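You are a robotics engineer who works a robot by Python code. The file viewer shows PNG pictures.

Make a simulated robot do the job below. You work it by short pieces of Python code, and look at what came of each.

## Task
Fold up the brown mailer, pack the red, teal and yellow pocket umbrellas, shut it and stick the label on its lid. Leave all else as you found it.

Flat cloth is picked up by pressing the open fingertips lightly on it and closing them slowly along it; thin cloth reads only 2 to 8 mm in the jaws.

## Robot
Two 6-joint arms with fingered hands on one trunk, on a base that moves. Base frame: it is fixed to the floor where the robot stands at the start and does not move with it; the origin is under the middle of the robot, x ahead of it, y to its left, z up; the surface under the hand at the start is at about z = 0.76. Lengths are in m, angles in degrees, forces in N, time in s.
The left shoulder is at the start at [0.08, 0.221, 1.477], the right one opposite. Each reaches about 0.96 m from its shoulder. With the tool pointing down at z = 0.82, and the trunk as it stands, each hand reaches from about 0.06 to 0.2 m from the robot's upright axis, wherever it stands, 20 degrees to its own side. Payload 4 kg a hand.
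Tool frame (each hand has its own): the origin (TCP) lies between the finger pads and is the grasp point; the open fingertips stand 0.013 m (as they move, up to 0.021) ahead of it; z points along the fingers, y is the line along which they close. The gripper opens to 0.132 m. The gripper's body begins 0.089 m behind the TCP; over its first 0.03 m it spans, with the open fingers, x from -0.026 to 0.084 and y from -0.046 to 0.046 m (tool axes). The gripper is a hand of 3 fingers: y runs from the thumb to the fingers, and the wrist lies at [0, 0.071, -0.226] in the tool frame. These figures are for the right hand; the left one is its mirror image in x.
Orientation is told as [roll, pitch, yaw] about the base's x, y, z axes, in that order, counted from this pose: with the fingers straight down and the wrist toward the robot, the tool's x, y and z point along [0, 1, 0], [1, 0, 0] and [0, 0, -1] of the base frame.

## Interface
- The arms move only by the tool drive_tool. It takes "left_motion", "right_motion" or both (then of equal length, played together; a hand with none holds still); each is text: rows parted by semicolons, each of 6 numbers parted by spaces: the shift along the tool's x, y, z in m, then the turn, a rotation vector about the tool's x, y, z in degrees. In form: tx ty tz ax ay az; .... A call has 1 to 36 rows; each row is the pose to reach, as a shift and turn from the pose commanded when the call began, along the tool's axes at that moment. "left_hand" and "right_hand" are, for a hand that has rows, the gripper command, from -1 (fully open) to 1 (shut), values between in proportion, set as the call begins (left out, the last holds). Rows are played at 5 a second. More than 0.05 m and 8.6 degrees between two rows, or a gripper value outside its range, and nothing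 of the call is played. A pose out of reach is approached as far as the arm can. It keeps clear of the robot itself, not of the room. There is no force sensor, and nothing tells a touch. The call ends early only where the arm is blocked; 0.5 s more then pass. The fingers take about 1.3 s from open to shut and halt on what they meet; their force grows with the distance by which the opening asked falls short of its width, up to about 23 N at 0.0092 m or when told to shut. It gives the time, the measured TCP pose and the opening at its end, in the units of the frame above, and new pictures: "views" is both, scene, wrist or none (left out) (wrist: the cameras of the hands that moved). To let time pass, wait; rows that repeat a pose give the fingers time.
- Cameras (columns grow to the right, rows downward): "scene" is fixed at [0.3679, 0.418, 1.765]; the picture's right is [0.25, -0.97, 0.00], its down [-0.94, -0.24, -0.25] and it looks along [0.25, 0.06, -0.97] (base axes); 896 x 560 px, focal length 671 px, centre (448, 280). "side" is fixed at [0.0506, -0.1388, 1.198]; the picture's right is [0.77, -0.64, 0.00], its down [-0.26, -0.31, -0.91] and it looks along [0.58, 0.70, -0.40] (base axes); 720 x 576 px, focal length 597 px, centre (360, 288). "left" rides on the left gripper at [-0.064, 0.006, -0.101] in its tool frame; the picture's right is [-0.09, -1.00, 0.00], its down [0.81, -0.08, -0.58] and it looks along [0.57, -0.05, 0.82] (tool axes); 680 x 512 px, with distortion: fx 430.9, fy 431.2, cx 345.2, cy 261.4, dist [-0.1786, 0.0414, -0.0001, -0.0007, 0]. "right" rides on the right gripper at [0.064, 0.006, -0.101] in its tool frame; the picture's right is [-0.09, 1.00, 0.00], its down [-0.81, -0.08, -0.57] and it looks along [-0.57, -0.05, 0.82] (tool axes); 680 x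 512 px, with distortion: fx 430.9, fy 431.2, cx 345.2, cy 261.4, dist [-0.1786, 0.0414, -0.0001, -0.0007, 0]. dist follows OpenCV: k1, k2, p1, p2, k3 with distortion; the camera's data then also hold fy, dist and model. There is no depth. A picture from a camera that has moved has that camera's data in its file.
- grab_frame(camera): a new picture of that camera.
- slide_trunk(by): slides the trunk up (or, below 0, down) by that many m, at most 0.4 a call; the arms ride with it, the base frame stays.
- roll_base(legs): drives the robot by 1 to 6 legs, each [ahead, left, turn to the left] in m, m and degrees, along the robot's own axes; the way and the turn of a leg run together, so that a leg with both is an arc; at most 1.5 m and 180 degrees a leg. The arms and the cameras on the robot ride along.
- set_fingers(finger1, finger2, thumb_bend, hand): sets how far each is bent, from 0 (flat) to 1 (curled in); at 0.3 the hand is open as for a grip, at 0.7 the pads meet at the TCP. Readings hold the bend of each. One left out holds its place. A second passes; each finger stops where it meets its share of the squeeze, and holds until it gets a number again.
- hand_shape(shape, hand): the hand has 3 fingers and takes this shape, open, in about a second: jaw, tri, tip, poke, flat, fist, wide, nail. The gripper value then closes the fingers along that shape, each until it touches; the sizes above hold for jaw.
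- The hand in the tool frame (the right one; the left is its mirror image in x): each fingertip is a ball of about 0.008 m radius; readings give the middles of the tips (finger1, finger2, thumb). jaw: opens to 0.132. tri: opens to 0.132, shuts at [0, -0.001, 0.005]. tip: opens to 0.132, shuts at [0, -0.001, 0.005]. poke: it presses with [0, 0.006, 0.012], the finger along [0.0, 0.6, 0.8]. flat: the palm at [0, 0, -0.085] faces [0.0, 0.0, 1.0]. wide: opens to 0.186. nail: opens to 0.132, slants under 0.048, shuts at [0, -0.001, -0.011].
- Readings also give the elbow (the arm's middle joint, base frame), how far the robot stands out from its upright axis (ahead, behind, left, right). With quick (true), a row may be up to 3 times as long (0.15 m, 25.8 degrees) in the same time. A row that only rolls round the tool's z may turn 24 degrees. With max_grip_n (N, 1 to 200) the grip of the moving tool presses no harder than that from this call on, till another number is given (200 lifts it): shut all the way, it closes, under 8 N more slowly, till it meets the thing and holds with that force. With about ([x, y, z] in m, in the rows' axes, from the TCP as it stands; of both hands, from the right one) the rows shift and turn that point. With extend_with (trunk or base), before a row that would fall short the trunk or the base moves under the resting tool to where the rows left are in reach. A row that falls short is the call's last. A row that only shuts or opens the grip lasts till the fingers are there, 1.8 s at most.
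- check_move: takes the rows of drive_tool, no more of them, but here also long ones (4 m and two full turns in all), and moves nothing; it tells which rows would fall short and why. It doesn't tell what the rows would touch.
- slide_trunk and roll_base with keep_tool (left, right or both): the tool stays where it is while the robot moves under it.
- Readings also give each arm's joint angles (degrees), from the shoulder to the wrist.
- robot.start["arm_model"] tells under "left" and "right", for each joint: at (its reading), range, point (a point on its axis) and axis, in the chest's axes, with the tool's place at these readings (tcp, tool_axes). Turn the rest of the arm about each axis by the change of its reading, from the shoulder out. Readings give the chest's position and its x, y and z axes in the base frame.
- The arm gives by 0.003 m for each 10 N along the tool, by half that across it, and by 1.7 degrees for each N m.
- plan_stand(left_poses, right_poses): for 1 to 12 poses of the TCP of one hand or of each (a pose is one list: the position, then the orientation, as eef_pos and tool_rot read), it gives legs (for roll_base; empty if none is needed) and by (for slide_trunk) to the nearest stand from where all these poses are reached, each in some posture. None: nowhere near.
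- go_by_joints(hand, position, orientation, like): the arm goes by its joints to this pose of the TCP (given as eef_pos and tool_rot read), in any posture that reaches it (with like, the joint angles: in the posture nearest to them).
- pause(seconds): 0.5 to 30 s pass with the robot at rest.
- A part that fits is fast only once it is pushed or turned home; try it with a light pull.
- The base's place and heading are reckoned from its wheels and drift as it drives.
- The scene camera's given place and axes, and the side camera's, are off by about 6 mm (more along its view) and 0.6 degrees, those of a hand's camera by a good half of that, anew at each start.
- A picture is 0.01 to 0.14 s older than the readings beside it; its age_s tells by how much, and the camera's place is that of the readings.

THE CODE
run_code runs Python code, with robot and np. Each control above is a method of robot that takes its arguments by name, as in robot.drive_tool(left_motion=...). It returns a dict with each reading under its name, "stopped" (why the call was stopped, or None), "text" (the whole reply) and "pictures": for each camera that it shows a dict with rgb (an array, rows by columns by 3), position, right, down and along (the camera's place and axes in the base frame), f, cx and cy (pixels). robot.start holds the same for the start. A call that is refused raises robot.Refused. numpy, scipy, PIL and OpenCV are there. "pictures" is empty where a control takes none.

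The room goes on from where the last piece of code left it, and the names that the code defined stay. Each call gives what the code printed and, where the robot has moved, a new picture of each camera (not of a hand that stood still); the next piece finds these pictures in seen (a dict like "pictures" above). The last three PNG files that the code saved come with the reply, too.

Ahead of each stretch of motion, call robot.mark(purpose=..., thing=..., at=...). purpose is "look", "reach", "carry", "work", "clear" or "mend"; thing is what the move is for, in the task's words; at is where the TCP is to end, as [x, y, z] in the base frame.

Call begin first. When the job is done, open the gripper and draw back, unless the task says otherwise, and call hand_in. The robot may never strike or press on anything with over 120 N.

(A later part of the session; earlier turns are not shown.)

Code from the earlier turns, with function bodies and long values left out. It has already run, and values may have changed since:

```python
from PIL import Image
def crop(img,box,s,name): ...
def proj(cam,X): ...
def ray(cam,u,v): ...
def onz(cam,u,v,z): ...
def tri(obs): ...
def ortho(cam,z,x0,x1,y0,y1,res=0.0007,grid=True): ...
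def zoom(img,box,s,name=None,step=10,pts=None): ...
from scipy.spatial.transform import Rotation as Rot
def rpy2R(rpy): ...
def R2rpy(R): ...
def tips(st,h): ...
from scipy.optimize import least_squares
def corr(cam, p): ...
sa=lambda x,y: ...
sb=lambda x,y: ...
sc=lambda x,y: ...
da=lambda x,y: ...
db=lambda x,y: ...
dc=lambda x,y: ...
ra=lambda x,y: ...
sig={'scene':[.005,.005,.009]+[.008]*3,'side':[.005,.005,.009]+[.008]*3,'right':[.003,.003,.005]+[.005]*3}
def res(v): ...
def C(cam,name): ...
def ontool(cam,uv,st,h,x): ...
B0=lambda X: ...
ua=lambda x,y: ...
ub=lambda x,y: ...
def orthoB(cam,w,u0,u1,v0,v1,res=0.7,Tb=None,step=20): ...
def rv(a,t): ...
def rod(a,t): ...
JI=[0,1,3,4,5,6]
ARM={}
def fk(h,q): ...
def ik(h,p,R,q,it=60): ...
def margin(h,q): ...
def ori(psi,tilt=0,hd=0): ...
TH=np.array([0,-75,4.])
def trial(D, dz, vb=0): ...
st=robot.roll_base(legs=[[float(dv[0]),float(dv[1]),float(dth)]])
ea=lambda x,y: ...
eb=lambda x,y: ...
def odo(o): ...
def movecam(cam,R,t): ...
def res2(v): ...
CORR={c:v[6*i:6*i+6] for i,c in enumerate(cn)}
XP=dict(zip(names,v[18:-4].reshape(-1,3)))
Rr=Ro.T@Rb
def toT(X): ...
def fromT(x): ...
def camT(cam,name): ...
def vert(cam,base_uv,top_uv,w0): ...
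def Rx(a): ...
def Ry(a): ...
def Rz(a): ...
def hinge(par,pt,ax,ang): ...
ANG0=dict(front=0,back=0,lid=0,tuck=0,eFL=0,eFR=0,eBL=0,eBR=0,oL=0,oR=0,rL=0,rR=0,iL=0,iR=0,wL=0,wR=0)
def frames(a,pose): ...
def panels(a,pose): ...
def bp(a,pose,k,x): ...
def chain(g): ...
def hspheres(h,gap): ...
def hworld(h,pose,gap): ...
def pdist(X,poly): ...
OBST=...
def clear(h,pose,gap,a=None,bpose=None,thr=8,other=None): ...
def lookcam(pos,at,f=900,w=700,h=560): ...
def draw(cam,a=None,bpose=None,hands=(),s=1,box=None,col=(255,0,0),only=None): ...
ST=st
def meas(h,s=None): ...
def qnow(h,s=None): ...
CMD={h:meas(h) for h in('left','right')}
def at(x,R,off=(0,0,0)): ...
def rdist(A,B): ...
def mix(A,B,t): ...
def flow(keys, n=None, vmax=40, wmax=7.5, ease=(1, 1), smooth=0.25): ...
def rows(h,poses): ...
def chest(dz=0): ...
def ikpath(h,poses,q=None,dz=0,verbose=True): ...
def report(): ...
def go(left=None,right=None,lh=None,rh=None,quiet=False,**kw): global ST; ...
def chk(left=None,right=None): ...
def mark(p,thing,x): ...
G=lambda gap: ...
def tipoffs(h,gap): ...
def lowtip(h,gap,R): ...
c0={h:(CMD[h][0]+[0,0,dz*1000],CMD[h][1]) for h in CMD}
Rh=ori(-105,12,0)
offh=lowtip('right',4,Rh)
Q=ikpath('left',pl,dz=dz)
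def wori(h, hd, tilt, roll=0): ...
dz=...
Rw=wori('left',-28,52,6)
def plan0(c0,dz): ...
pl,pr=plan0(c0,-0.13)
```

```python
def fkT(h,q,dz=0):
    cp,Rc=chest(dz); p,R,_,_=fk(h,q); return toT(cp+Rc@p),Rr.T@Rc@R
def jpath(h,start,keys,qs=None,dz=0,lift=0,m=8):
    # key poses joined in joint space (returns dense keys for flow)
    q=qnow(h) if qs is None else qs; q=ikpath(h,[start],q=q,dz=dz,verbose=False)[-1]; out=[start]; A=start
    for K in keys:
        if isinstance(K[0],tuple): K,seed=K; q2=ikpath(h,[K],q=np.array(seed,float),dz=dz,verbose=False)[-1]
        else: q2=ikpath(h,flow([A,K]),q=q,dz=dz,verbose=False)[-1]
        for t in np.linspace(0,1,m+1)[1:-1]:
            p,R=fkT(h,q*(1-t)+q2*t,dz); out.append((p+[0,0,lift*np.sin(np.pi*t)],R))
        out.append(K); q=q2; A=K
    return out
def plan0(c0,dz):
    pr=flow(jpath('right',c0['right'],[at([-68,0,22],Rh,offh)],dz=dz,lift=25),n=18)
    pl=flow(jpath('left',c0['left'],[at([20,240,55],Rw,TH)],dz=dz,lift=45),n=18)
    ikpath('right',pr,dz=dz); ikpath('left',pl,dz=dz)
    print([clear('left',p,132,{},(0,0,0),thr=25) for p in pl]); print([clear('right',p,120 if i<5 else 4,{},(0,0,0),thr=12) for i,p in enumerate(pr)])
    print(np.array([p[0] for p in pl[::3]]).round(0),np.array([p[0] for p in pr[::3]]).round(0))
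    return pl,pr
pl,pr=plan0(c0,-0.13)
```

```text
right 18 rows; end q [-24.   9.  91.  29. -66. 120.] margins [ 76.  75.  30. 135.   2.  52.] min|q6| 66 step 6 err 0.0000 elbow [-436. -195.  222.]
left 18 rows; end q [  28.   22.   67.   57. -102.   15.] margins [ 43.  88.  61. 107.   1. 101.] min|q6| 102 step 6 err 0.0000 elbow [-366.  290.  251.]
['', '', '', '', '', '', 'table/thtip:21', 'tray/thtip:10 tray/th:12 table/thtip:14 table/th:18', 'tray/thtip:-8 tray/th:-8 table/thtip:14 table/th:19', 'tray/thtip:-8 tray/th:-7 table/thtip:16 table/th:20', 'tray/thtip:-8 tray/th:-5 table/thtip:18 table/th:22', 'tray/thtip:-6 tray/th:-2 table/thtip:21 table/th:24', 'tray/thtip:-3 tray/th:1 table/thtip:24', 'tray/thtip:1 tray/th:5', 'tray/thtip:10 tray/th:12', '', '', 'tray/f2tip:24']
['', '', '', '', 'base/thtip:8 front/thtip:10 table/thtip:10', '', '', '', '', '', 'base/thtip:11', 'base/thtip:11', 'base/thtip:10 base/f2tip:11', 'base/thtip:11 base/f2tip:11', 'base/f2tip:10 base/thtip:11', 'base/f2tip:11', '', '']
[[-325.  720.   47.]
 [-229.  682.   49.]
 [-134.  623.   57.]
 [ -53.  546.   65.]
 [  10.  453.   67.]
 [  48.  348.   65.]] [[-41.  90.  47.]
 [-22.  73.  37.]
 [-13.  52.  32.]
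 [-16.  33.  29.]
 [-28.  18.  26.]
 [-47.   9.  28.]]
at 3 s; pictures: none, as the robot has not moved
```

```python
mark('reach','brown mailer',[-68,0,20])
ST=robot.slide_trunk(by=-0.13)
CMD={h:meas(h) for h in('left','right')}; report()
pr=flow(jpath('right',CMD['right'],[at([-68,0,22],Rh,offh)],lift=40),n=18)
pl=flow(jpath('left',CMD['left'],[at([20,240,60],Rw,TH)],lift=105),n=18)
ikpath('right',pr); ikpath('left',pl)
print([clear('left',p,132,{},(0,0,0),thr=30) for p in pl]); print([clear('right',p,120 if i<5 else 4,{},(0,0,0),thr=12) for i,p in enumerate(pr)])
chk(pl,pr)
```

```text
left tcp [-339.   722.3   48.5] off [0. 0. 0.] rot off 0.0 gap 131.8 q [  65.   31.   63.  -38. -110.  -73.] tips [[-265.6, 709.3, 42.7], [-264.8, 733.1, 42.9], [-414.2, 723.0, 44.1]]
right tcp [-46.1  91.8  49.7] off [0. 0. 0.] rot off 0.0 gap 132.1 q [ -31.   48.   34.   22. -116.   35.] tips [[28.5, 102.5, 44.5], [28.0, 78.2, 44.9], [-121.0, 92.6, 45.7]]
t 4.9 stopped None chest z 1.3485
right 18 rows; end q [-24.   9.  91.  29. -66. 120.] margins [ 76.  75.  32. 135.   1.  52.] min|q6| 66 step 6 err 0.0000 elbow [-435. -197.  223.]
left 18 rows; end q [  29.   22.   68.   57. -102.   15.] margins [ 43.  88.  62. 107.  -8. 100.] min|q6| 102 step 7 err 0.0000 elbow [-365.  288.  253.]
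['', '', '', '', '', '', '', '', '', '', '', '', '', '', '', '', '', 'tray/f2tip:29']
['', '', '', '', '', '', '', '', '', '', '', '', '', '', '', '', '', '']
left hand would fall short: row 4, 5, 6, 7, 8, 9, 10, 11, 12, 13, 14, 15, 16, 17, 18 (row 4: joint 5 at its end (1 is at the shoulder); short by 0.021 m and 2.0 degrees; another posture of the arm reaches the last pose; with extend_with the robot looks for a place from which the rows are in reach)
left fingertips at the last pose, as now bent (base frame): [[0.666, 0.693, 0.844], [0.654, 0.701, 0.825], [0.591, 0.566, 0.822]]
right fingertips at the last pose, as now bent (base frame): [[0.534, 0.251, 0.786], [0.511, 0.256, 0.781], [0.549, 0.4, 0.792]]
at 5 s; pictures: scene, right, left, side
```

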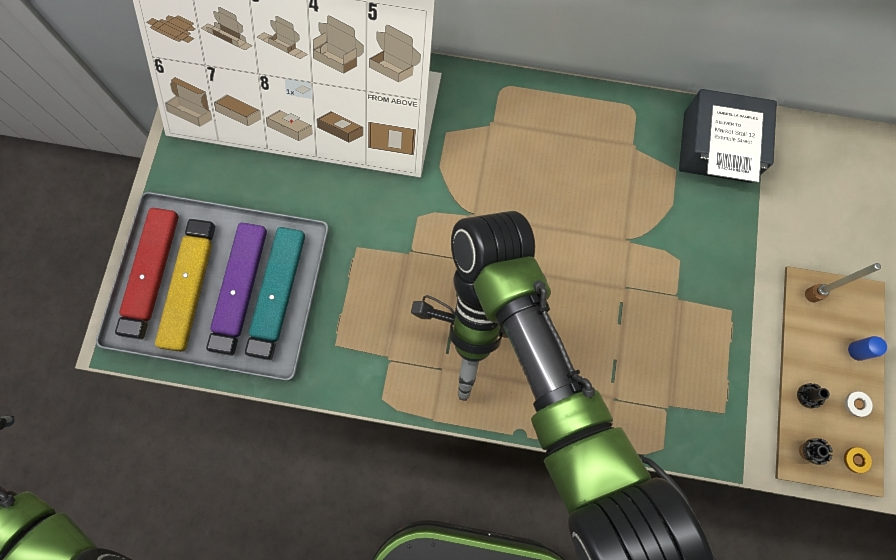

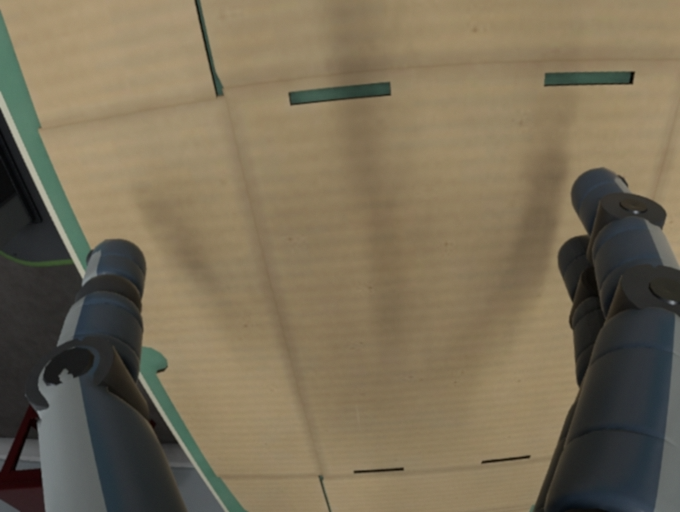

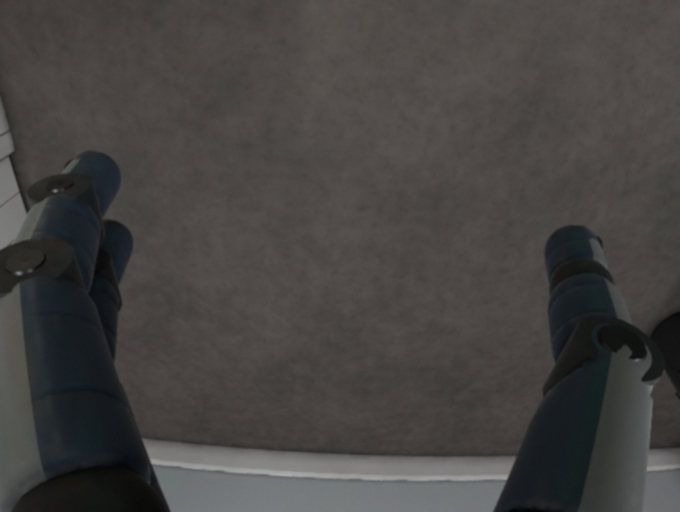

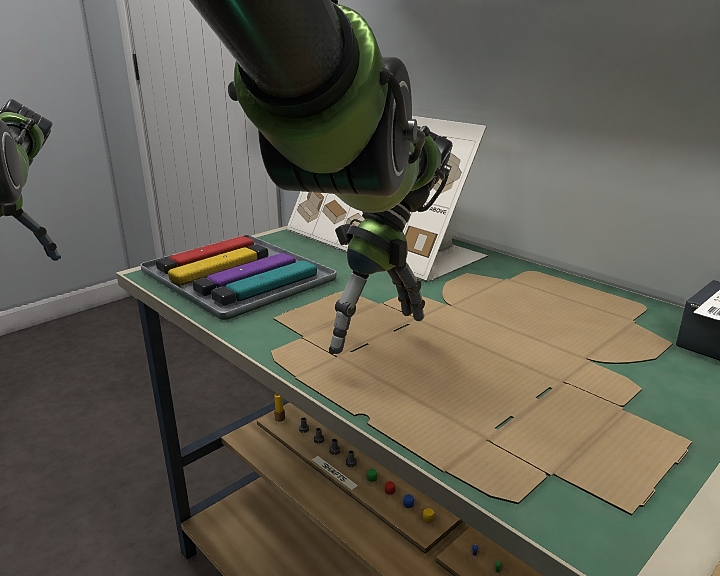

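```python
def jarc(h,K,bump=np.zeros(6),seed=None,m=12,start=None,q=None):
    start=start or CMD[h]; q=ikpath(h,[start],q=q,verbose=False)[-1]
    q2=ikpath(h,flow([start,K]),q=q,verbose=False)[-1] if seed is None else ikpath(h,[K],q=np.array(seed,float),verbose=False)[-1]
    return [start]+[fkT(h,q*(1-t)+q2*t+np.array(bump)*np.sin(np.pi*t)) for t in np.linspace(0,1,m+1)[1:-1]]+[K]
pl=flow(jarc('left',at([20,240,60],Rw,TH),[0,0,14,0,10,0]),n=18)
ikpath('left',pl); print([clear('left',p,132,{},(0,0,0),thr=30) for p in pl]); print(np.array([p[0] for p in pl[::2]]).round(0))
chk(pl,pr)
```

```text
left 18 rows; end q [  29.   22.   68.   57. -102.   15.] margins [ 43.  88.  62. 107.   6. 101.] min|q6| 96 step 7 err 0.0000 elbow [-365.  288.  253.]
['', '', '', '', '', '', '', '', '', '', '', '', '', 'tray/thtip:29', 'tray/thtip:28', '', '', 'tray/f2tip:29']
[[-320.  724.   51.]
 [-243.  726.   65.]
 [-157.  714.   89.]
 [ -78.  681.  115.]
 [ -10.  625.  134.]
 [  39.  551.  134.]
 [  64.  468.  116.]
 [  68.  388.   92.]
 [  59.  321.   73.]]
every row is in reach
left fingertips at the last pose, as now bent (base frame): [[0.666, 0.693, 0.844], [0.654, 0.701, 0.825], [0.591, 0.566, 0.822]]
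right fingertips at the last pose, as now bent (base frame): [[0.534, 0.251, 0.786], [0.511, 0.256, 0.781], [0.549, 0.4, 0.792]]
at 5 s; pictures: scene, side
```

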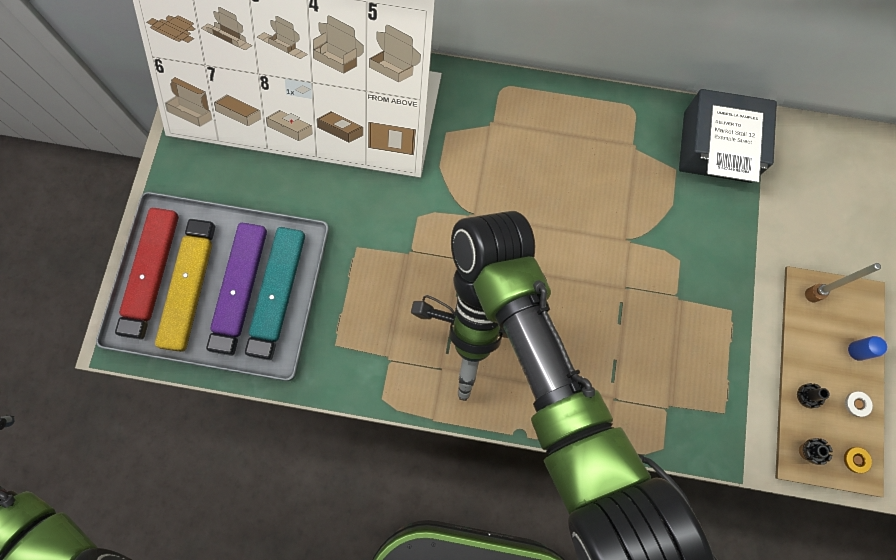

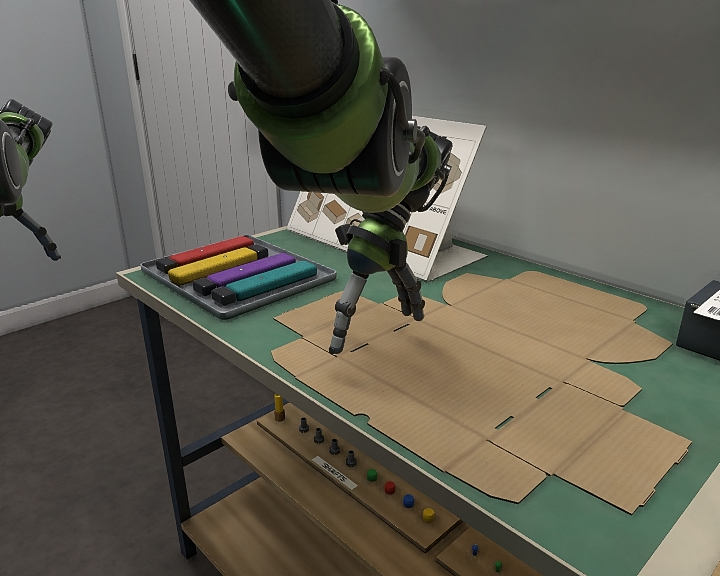

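```python
pr=flow(jpath('right',CMD['right'],[at([-68,0,16],Rh,offh)],lift=40),n=18)
mark('reach','brown mailer',pr[-1][0])
go(pl,pr,rh=G(4))
print(ST['right_fingertips'],ST['right_bend'])
```

```text
left tcp [ 55.1 305.1  69.7] off [-1.4  0.   1.1] rot off 0.3 gap 131.8 q [  29.   21.   70.   58. -103.   16.] tips [[103.3, 361.1, 81.5], [91.7, 370.5, 63.0], [19.2, 239.4, 61.1]]
right tcp [-55.6   4.6  23.7] off [-0.5 -2.2 -0.1] rot off 0.5 gap 6.2 q [-24.   9.  91.  29. -66. 120.] tips [[-45.4, -7.7, 21.2], [-68.9, -2.0, 15.9], [-53.1, 13.6, 21.6]]
t 10.0 stopped None chest z 1.3484
[[0.0122, 0.0095, 0.0047], [-0.0125, 0.0101, 0.0049], [-0.0004, -0.0092, 0.0026]] [0.69, 0.69, 0.69]
at 10 s; pictures: scene, right, left, side
```

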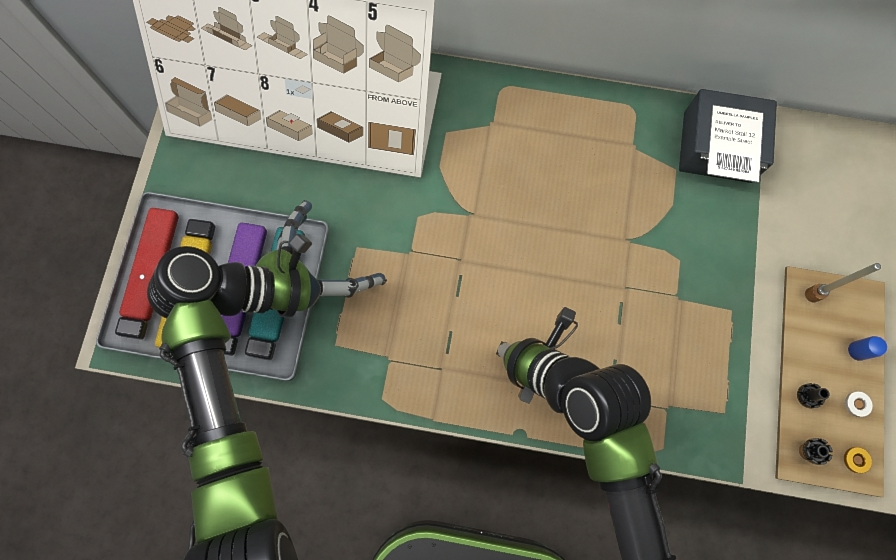

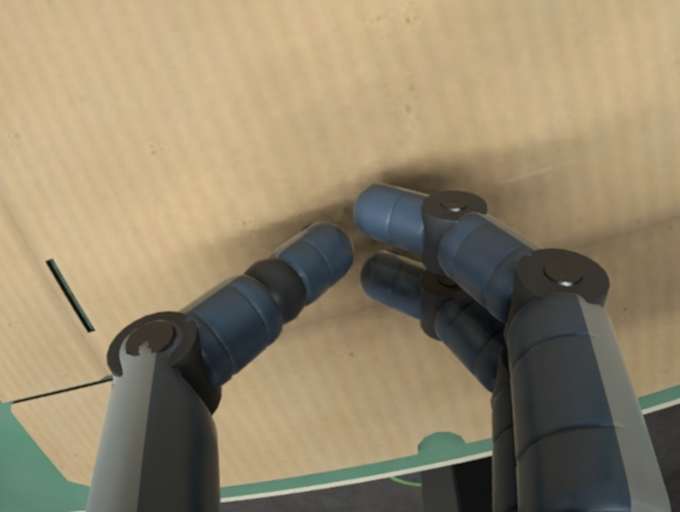

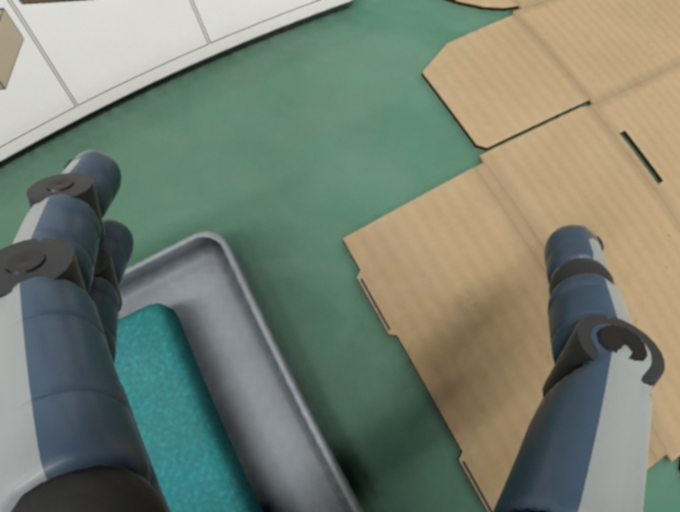

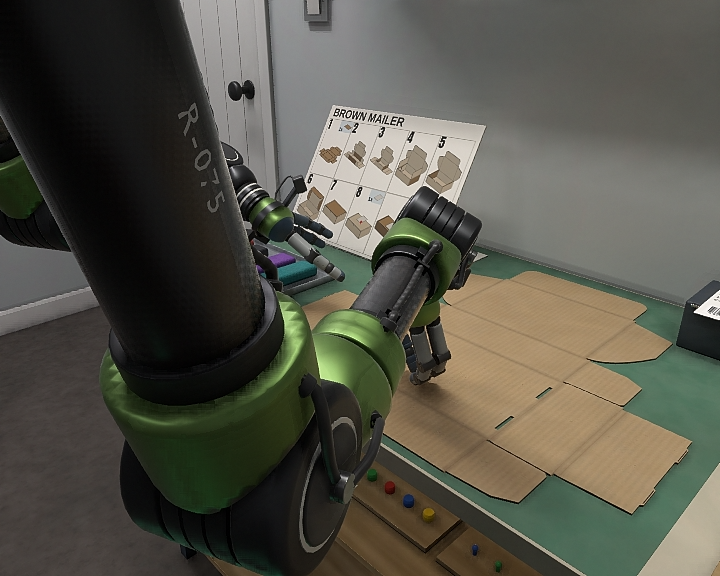

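```python
P2={k:dict(v) for k,v in seen.items()}; S2=ST
rc=C(P2['right'],'right')
for n,uv,x in [('th k1',(151,336),11),('th k2',(275,288),0),('th tip',(326,251),0),('f k1',(563,274),23),('f k2',(454,204),21.5),('f tip',(383,211),12),('f2 tip',(388,277),-12)]:
    print(n,(ontool(rc,uv,ST,'right',x/1000)*1000).round(0))
LO={'innLB':(343.5,239),'slotLB':(641.5,156.5),'baseLB':(590.5,102.5),'earLB1':(422.5,73.5)}
ex=[(np.array([86,210.2,0]),(481.5,157)),(np.array([157,183.5,0]),(447,44))]
pts=[(np.r_[B0(XP[n])[:2],0],uv) for n,uv in LO.items()]+ex
pts[0]=(np.array([79,293,0.]),LO['innLB']); pts[3]=(np.array([145,208,0.]),LO['earLB1'])
tl=toT(tips(ST,'left'))
def r3(p):
    CORR['left']=p; c=camT(P2['left'],'left')
    return np.r_[np.concatenate([(proj(c,x)-uv)/1.2 for x,uv in pts]),(proj(c,tl[0])-(93,178))/3,(proj(c,tl[2])-(574,253))/3,p/np.array(sig['right'])]
s3=least_squares(r3,np.zeros(6)); CORR['left']=s3.x; print(s3.x.round(4),s3.fun.round(1))
Image.fromarray(draw(camT(P2['left'],'left'),{},(0,0,0),s=2)).save('a.png')
zoom(P2['right']['rgb'],(230,160,520,340),5,'b.png')
zoom(P2['side']['rgb'],(380,300,470,400),9,'c.png')
```

```text
th k1 [ 11. -37. -45.]
th k2 [  0. -17. -18.]
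th tip [ 0. -5. -2.]
f k1 [ 23.  38. -49.]
f k2 [ 22.  26. -20.]
f tip [12. 12. -4.]
f2 tip [-12.  12.  -0.]
[ 0.0009  0.0011 -0.0055  0.0046  0.0047 -0.0013] [-0.6  0.4  0.6  0.5  1.2 -0.6 -0.1 -0.6 -1.  -0.8 -0.4  0.3  1.5  0.6
 -0.2  0.6  0.3  0.4 -1.1  0.9  0.9 -0.3]
at 10 s; pictures: a.png, b.png, c.png
```

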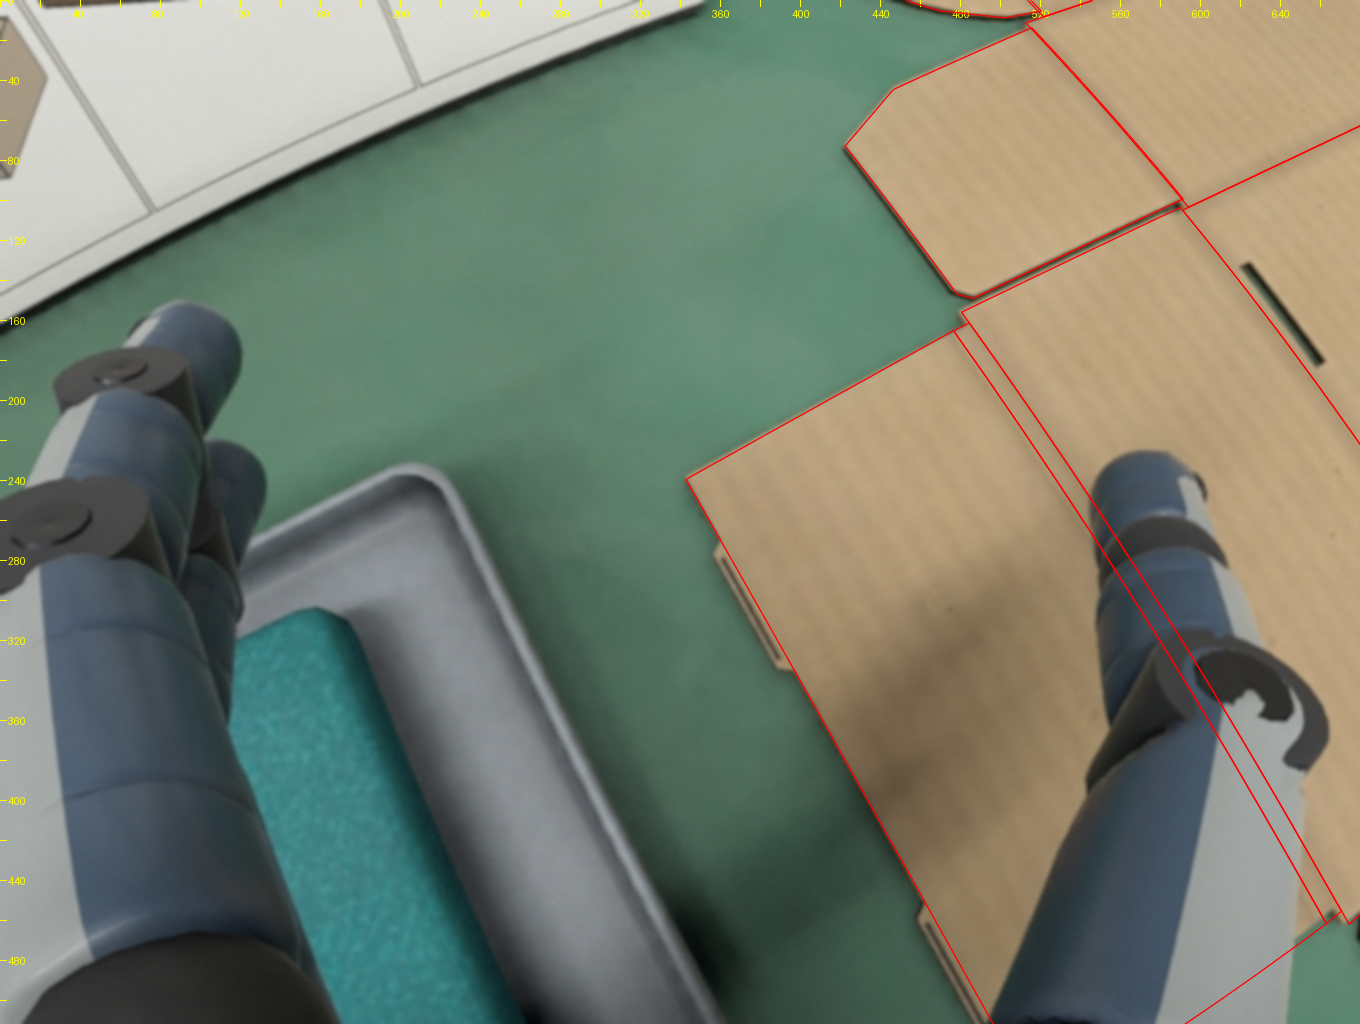

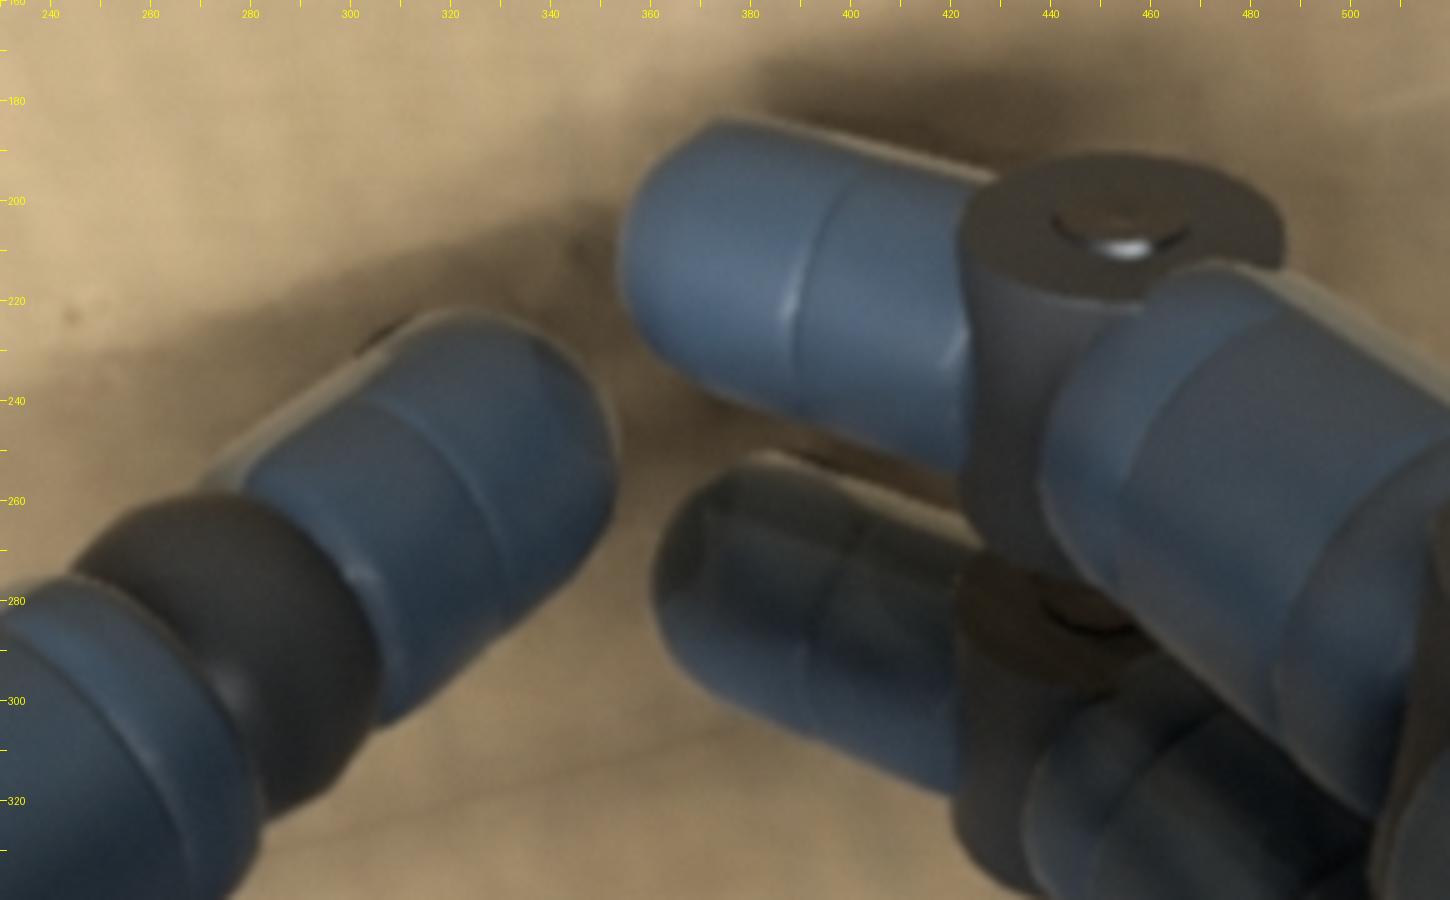

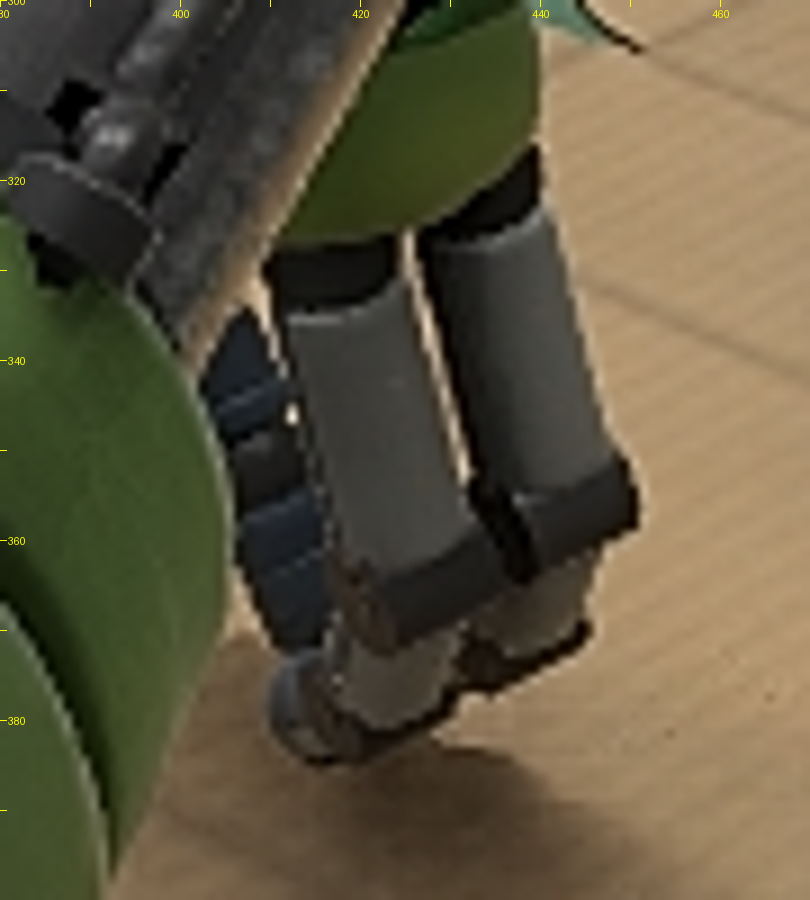

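```python
def chain_t(t):
    an=np.radians(np.array([35,20,8.])*(1-t)+np.array([9,-28,-43.])*t); p=np.array([30.5,-89.]); out=[p]
    for l,a in zip((52,32,21),an): p=p+l*np.array([np.sin(a),np.cos(a)]); out.append(p)
    return out
_ts=np.linspace(-0.1,1.1,121); _ys=np.array([chain_t(t)[3][0] for t in _ts])
def chain(g): return chain_t(np.interp(-g,-_ys,_ts))
def tipoffs(h,gap):
    m=1 if h=='right' else -1; y,z=chain(gap/2+8.3)[3]; return np.array([[12*m,y,z],[-12*m,y,z],[0,-y,z-0.7]])
print([tipoffs('right',g)[0].round(1) for g in(4,40,80,132)])
def twopt(h,tp,tilt,mid):
    # thumb and finger2 level on a line along v, hand leaning 'tilt' back toward the robot; mid = middle of the two ball centres
    d=tp[1]-tp[2]; d=d/np.linalg.norm(d); z=np.array([0,0,1.])-d*d[2]; z/=np.linalg.norm(z)
    dw=np.array([0,-1. if h=='right' else 1.,0]); zw=np.array([np.sin(np.radians(tilt)),0,-np.cos(np.radians(tilt))])
    R=np.stack([dw,zw,np.cross(dw,zw)],1)@np.stack([d,z,np.cross(d,z)],1).T
    return at(mid,R,(tp[1]+tp[2])/2)
tp=tipoffs('right',80)
K=twopt('right',tp,12,[-72,0,12])
pr=flow([CMD['right'],K],n=5); ikpath('right',pr)
go(right=pr,rh=G(80))
print(ST['right_fingertips'])
```

```text
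[array([12. , 10.3,  6.3]), array([12. , 28.3, 10.5]), array([12. , 48.3, 10.8]), array([12. , 74.3,  4.4])]
right 5 rows; end q [-23.  11.  89.  34. -80. 101.] margins [ 83.  76.  57. 130.  35.  55.] min|q6| 67 step 6 err 0.0000 elbow [-425. -197.  226.]
left tcp [ 55.1 305.2  69.7] off [-1.4  0.1  1.1] rot off 0.3 gap 131.8 q [  29.   21.   70.   58. -103.   16.] tips [[103.3, 361.2, 81.5], [91.7, 370.6, 63.0], [19.2, 239.5, 61.1]]
right tcp [-68.3  -0.4  25.4] off [ 0.  -1.3  2. ] rot off 0.4 gap 78.7 q [-22.  10.  90.  34. -80. 100.] tips [[-50.0, -46.2, 24.5], [-72.8, -48.7, 19.5], [-73.6, 48.6, 19.2]]
t 11.6 stopped None chest z 1.3484
[[0.0117, 0.0476, 0.0052], [-0.0118, 0.0471, 0.0053], [-0.0002, -0.0495, 0.0045]]
at 12 s; pictures: scene, right, side
```

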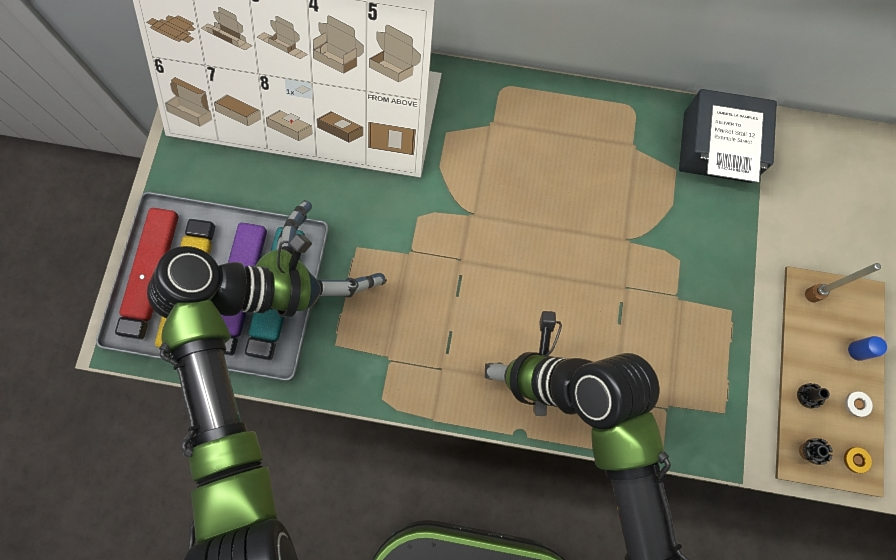

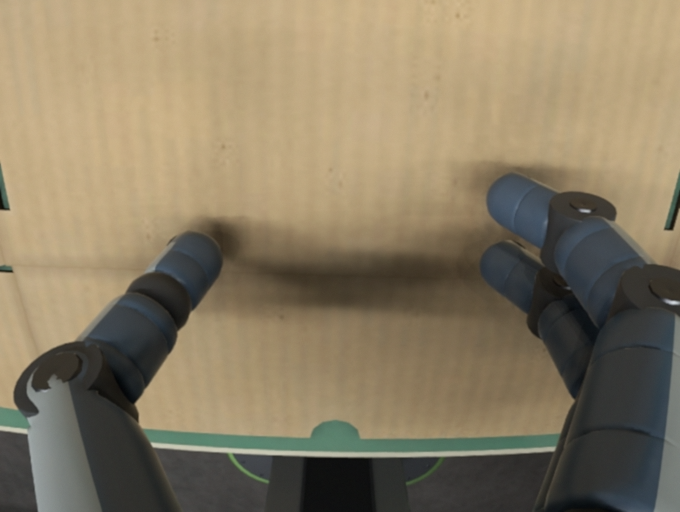

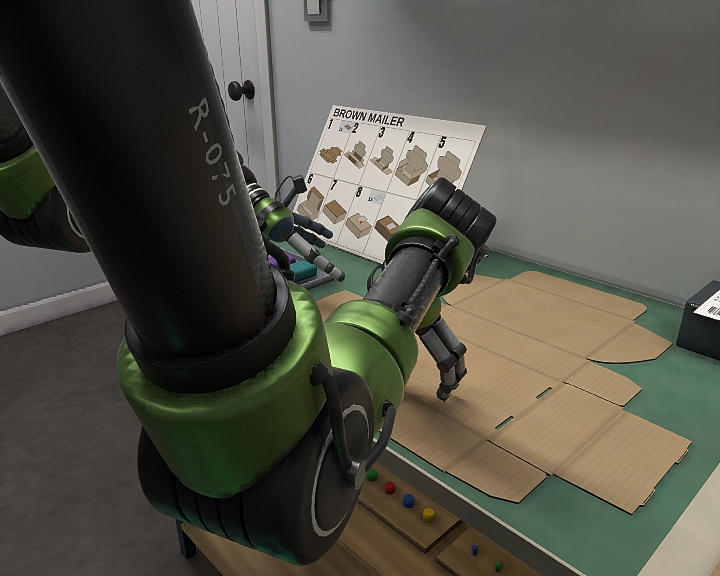

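```python
def chain(g):
    t=(74.3-g)/64; s=np.radians(8-48*np.clip(t,0,1.1)**0.55) if t>0 else np.radians(8)
    b=np.array([30.5,-89]); tip=np.array([g,4.8]); k2=tip-21*np.array([np.sin(s),np.cos(s)]); d=k2-b; L=np.linalg.norm(d); l1,l2=52,32.5
    al=np.arccos(np.clip((l1*l1+L*L-l2*l2)/(2*l1*L),-1,1)); th=np.arctan2(d[0],d[1])+al
    return [b,b+l1*np.array([np.sin(th),np.cos(th)]),k2,tip]
print([np.round(chain(g)).tolist() for g in(10,48,74)])
tp=np.array(ST['right_fingertips'])*1000
mark('work','brown mailer',[-72,0,8])
go(right=flow([CMD['right'],twopt('right',tp,12,[-71,1,4])],n=3))
print(ST['right_fingertips'])
```

```text
[[[30.0, -89.0], [42.0, -38.0], [24.0, -11.0], [10.0, 5.0]], [[30.0, -89.0], [61.0, -47.0], [56.0, -15.0], [48.0, 5.0]], [[30.0, -89.0], [60.0, -46.0], [72.0, -16.0], [74.0, 5.0]]]
left tcp [ 52.9 305.   71.9] off [-3.5 -0.1  3.3] rot off 0.3 gap 131.8 q [  29.   21.   70.   58. -103.   16.] tips [[101.1, 361.0, 83.9], [89.4, 370.4, 65.4], [17.2, 239.2, 63.0]]
right tcp [-66.7  -1.   16.2] off [-0.7 -1.5  6.2] rot off 0.3 gap 77.7 q [-22.  10.  88.  35. -79.  99.] tips [[-48.6, -46.8, 15.0], [-70.7, -50.5, 10.5], [-71.8, 47.0, 11.0]]
t 12.4 stopped None chest z 1.3486
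[[0.0117, 0.0476, 0.0052], [-0.0111, 0.0485, 0.005], [-0.0001, -0.0484, 0.0039]]
at 12 s; pictures: scene, right, side
```

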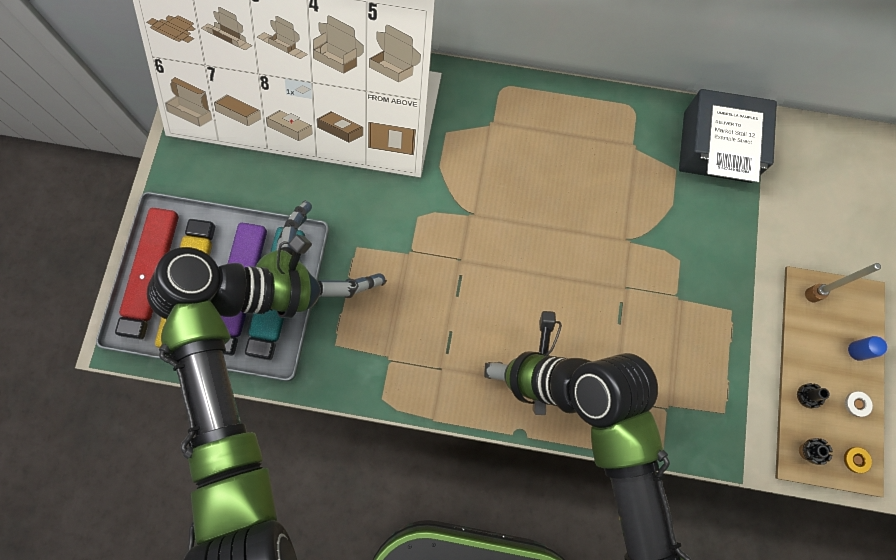

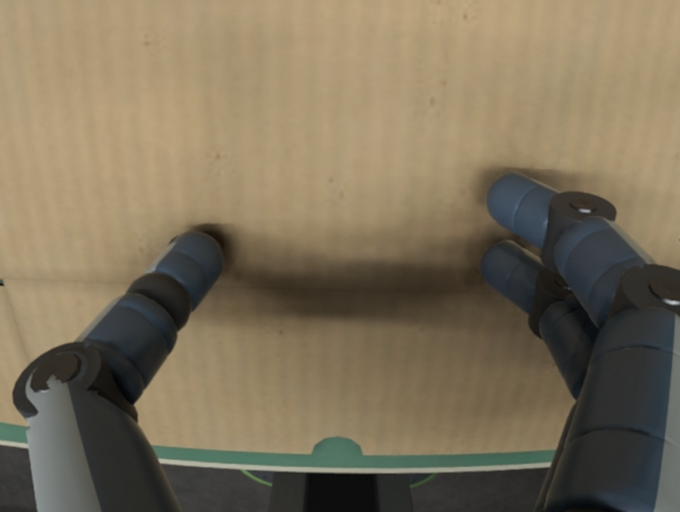

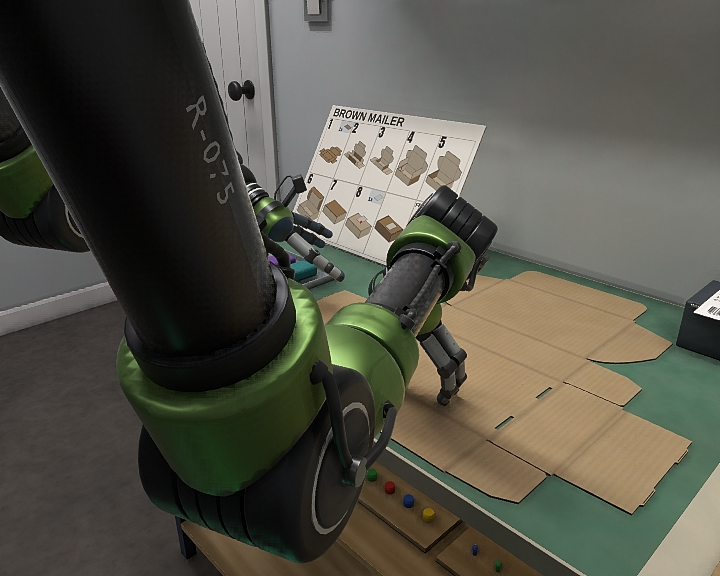

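```python
pr=flow([CMD['right'],twopt('right',tp,14,[-218,1,4.5])],n=10); ikpath('right',pr); chk(right=pr)
mark('work','brown mailer',pr[-1][0])
go(right=pr)
```

```text
right 10 rows; end q [-33. -10. 110.  30. -73. 109.] margins [ 74.  56.  37. 130.  37.  63.] min|q6| 73 step 3 err 0.0000 elbow [-550. -252.  211.]
every row is in reach
right fingertips at the last pose, as now bent (base frame): [[0.399, 0.264, 0.772], [0.376, 0.259, 0.767], [0.369, 0.355, 0.767]]
left tcp [ 54.2 304.6  70.4] off [-2.3 -0.5  1.8] rot off 0.3 gap 131.8 q [  29.   21.   70.   58. -103.   16.] tips [[102.5, 360.5, 82.3], [90.8, 369.9, 63.8], [18.4, 238.9, 61.6]]
right tcp [-212.5   -2.4   12.3] off [ 0.7 -3.   1.6] rot off 0.2 gap 75.6 q [-33. -11. 111.  30. -73. 108.] tips [[-194.6, -48.3, 11.8], [-217.8, -50.2, 6.2], [-217.3, 44.4, 7.1]]
t 15.0 stopped None chest z 1.348
at 15 s; pictures: scene, right, side
```

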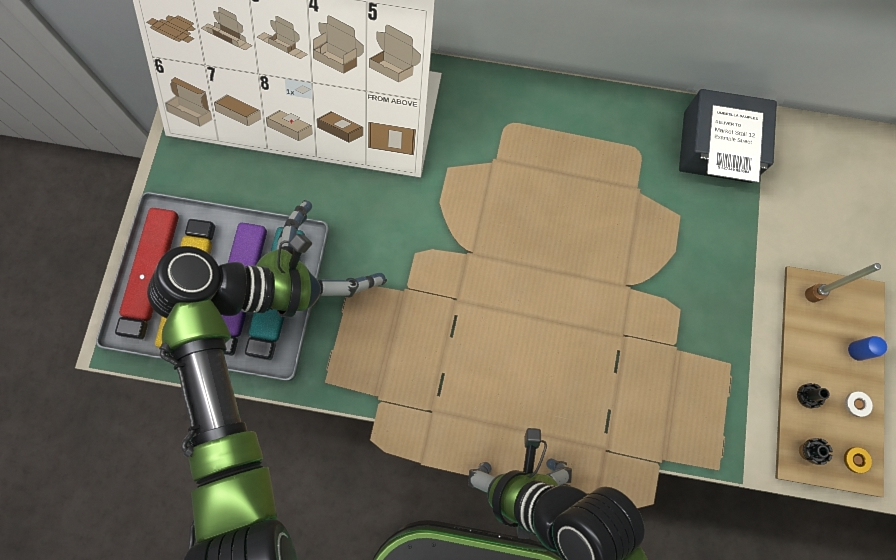

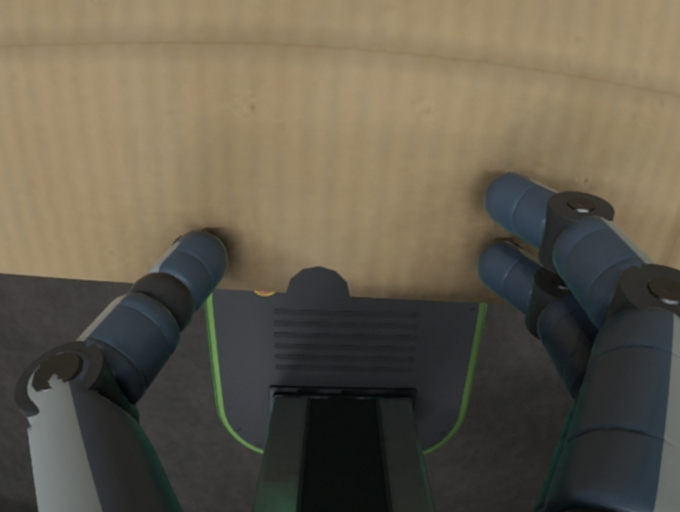

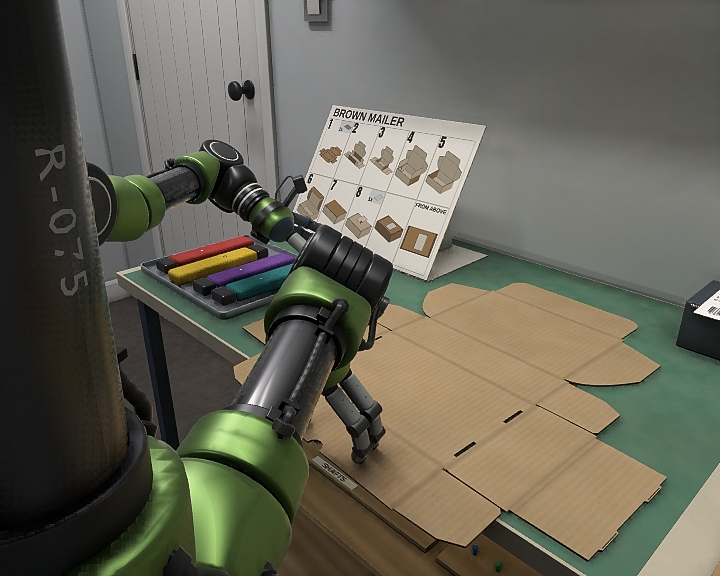

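```python
def cams():
    return {k:camT(v,k) for k,v in PIC.items()}
PIC={k:dict(v) for k,v in P2.items()}
def upd(extra=()):
    global CM
    for k,v in seen.items(): PIC[k]=dict(v)
    for k in extra: PIC[k]=dict(robot.grab_frame(camera=k)['pictures'][k])
    CM=cams()
def fit(obs,a,pose,free,verbose=True):
    # obs: (camera, panel, flat xy, pixel); free: names of angles and of 'u','v','yaw','tilt'
    pn=['u','v','yaw','tilt']; pose=list(pose)+[0]*(4-len(pose)); a={**ANG0,**a}
    def un(x):
        a2=dict(a);p2=list(pose)
        for n,val in zip(free,x):
            if n in pn: p2[pn.index(n)]=val
            else: a2[n]=val
        return a2,p2
    def r(x):
        a2,p2=un(x); F=frames(a2,p2)
        return np.concatenate([proj(CM[c],F[k][0]@np.array([xy[0],xy[1],0.])+F[k][1])-uv for c,k,xy,uv in obs])
    s=least_squares(r,[pose[pn.index(n)] if n in pn else a[n] for n in free])
    if verbose: print(dict(zip(free,s.x.round(1))),'res',np.linalg.norm(s.fun.reshape(-1,2),axis=1).round(1))
    return un(s.x)
upd(['left'])
A,BP=fit([('scene','base',(45,125),(453.7,326.3)),('scene','base',(-45,125),(440.6,384.5)),('scene','base',(45,-125),(617.2,361.5)),('scene','base',(-45,-125),(608,421))],{},(-70,0,0),['u','v','yaw'])
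Image.fromarray(draw(CM['scene'],A,BP,s=3,box=(310,110,760,520))).save('a.png')
Image.fromarray(draw(CM['side'],A,BP,s=3,box=(230,260,700,576))).save('b.png')
zoom(PIC['right']['rgb'],(120,140,620,330),3,'c.png')
```

```text
{'u': np.float64(-69.0), 'v': np.float64(-0.9), 'yaw': np.float64(-2.4)} res [0.2 0.5 0.4 0.3]
at 15 s; pictures: a.png, b.png, c.png
```

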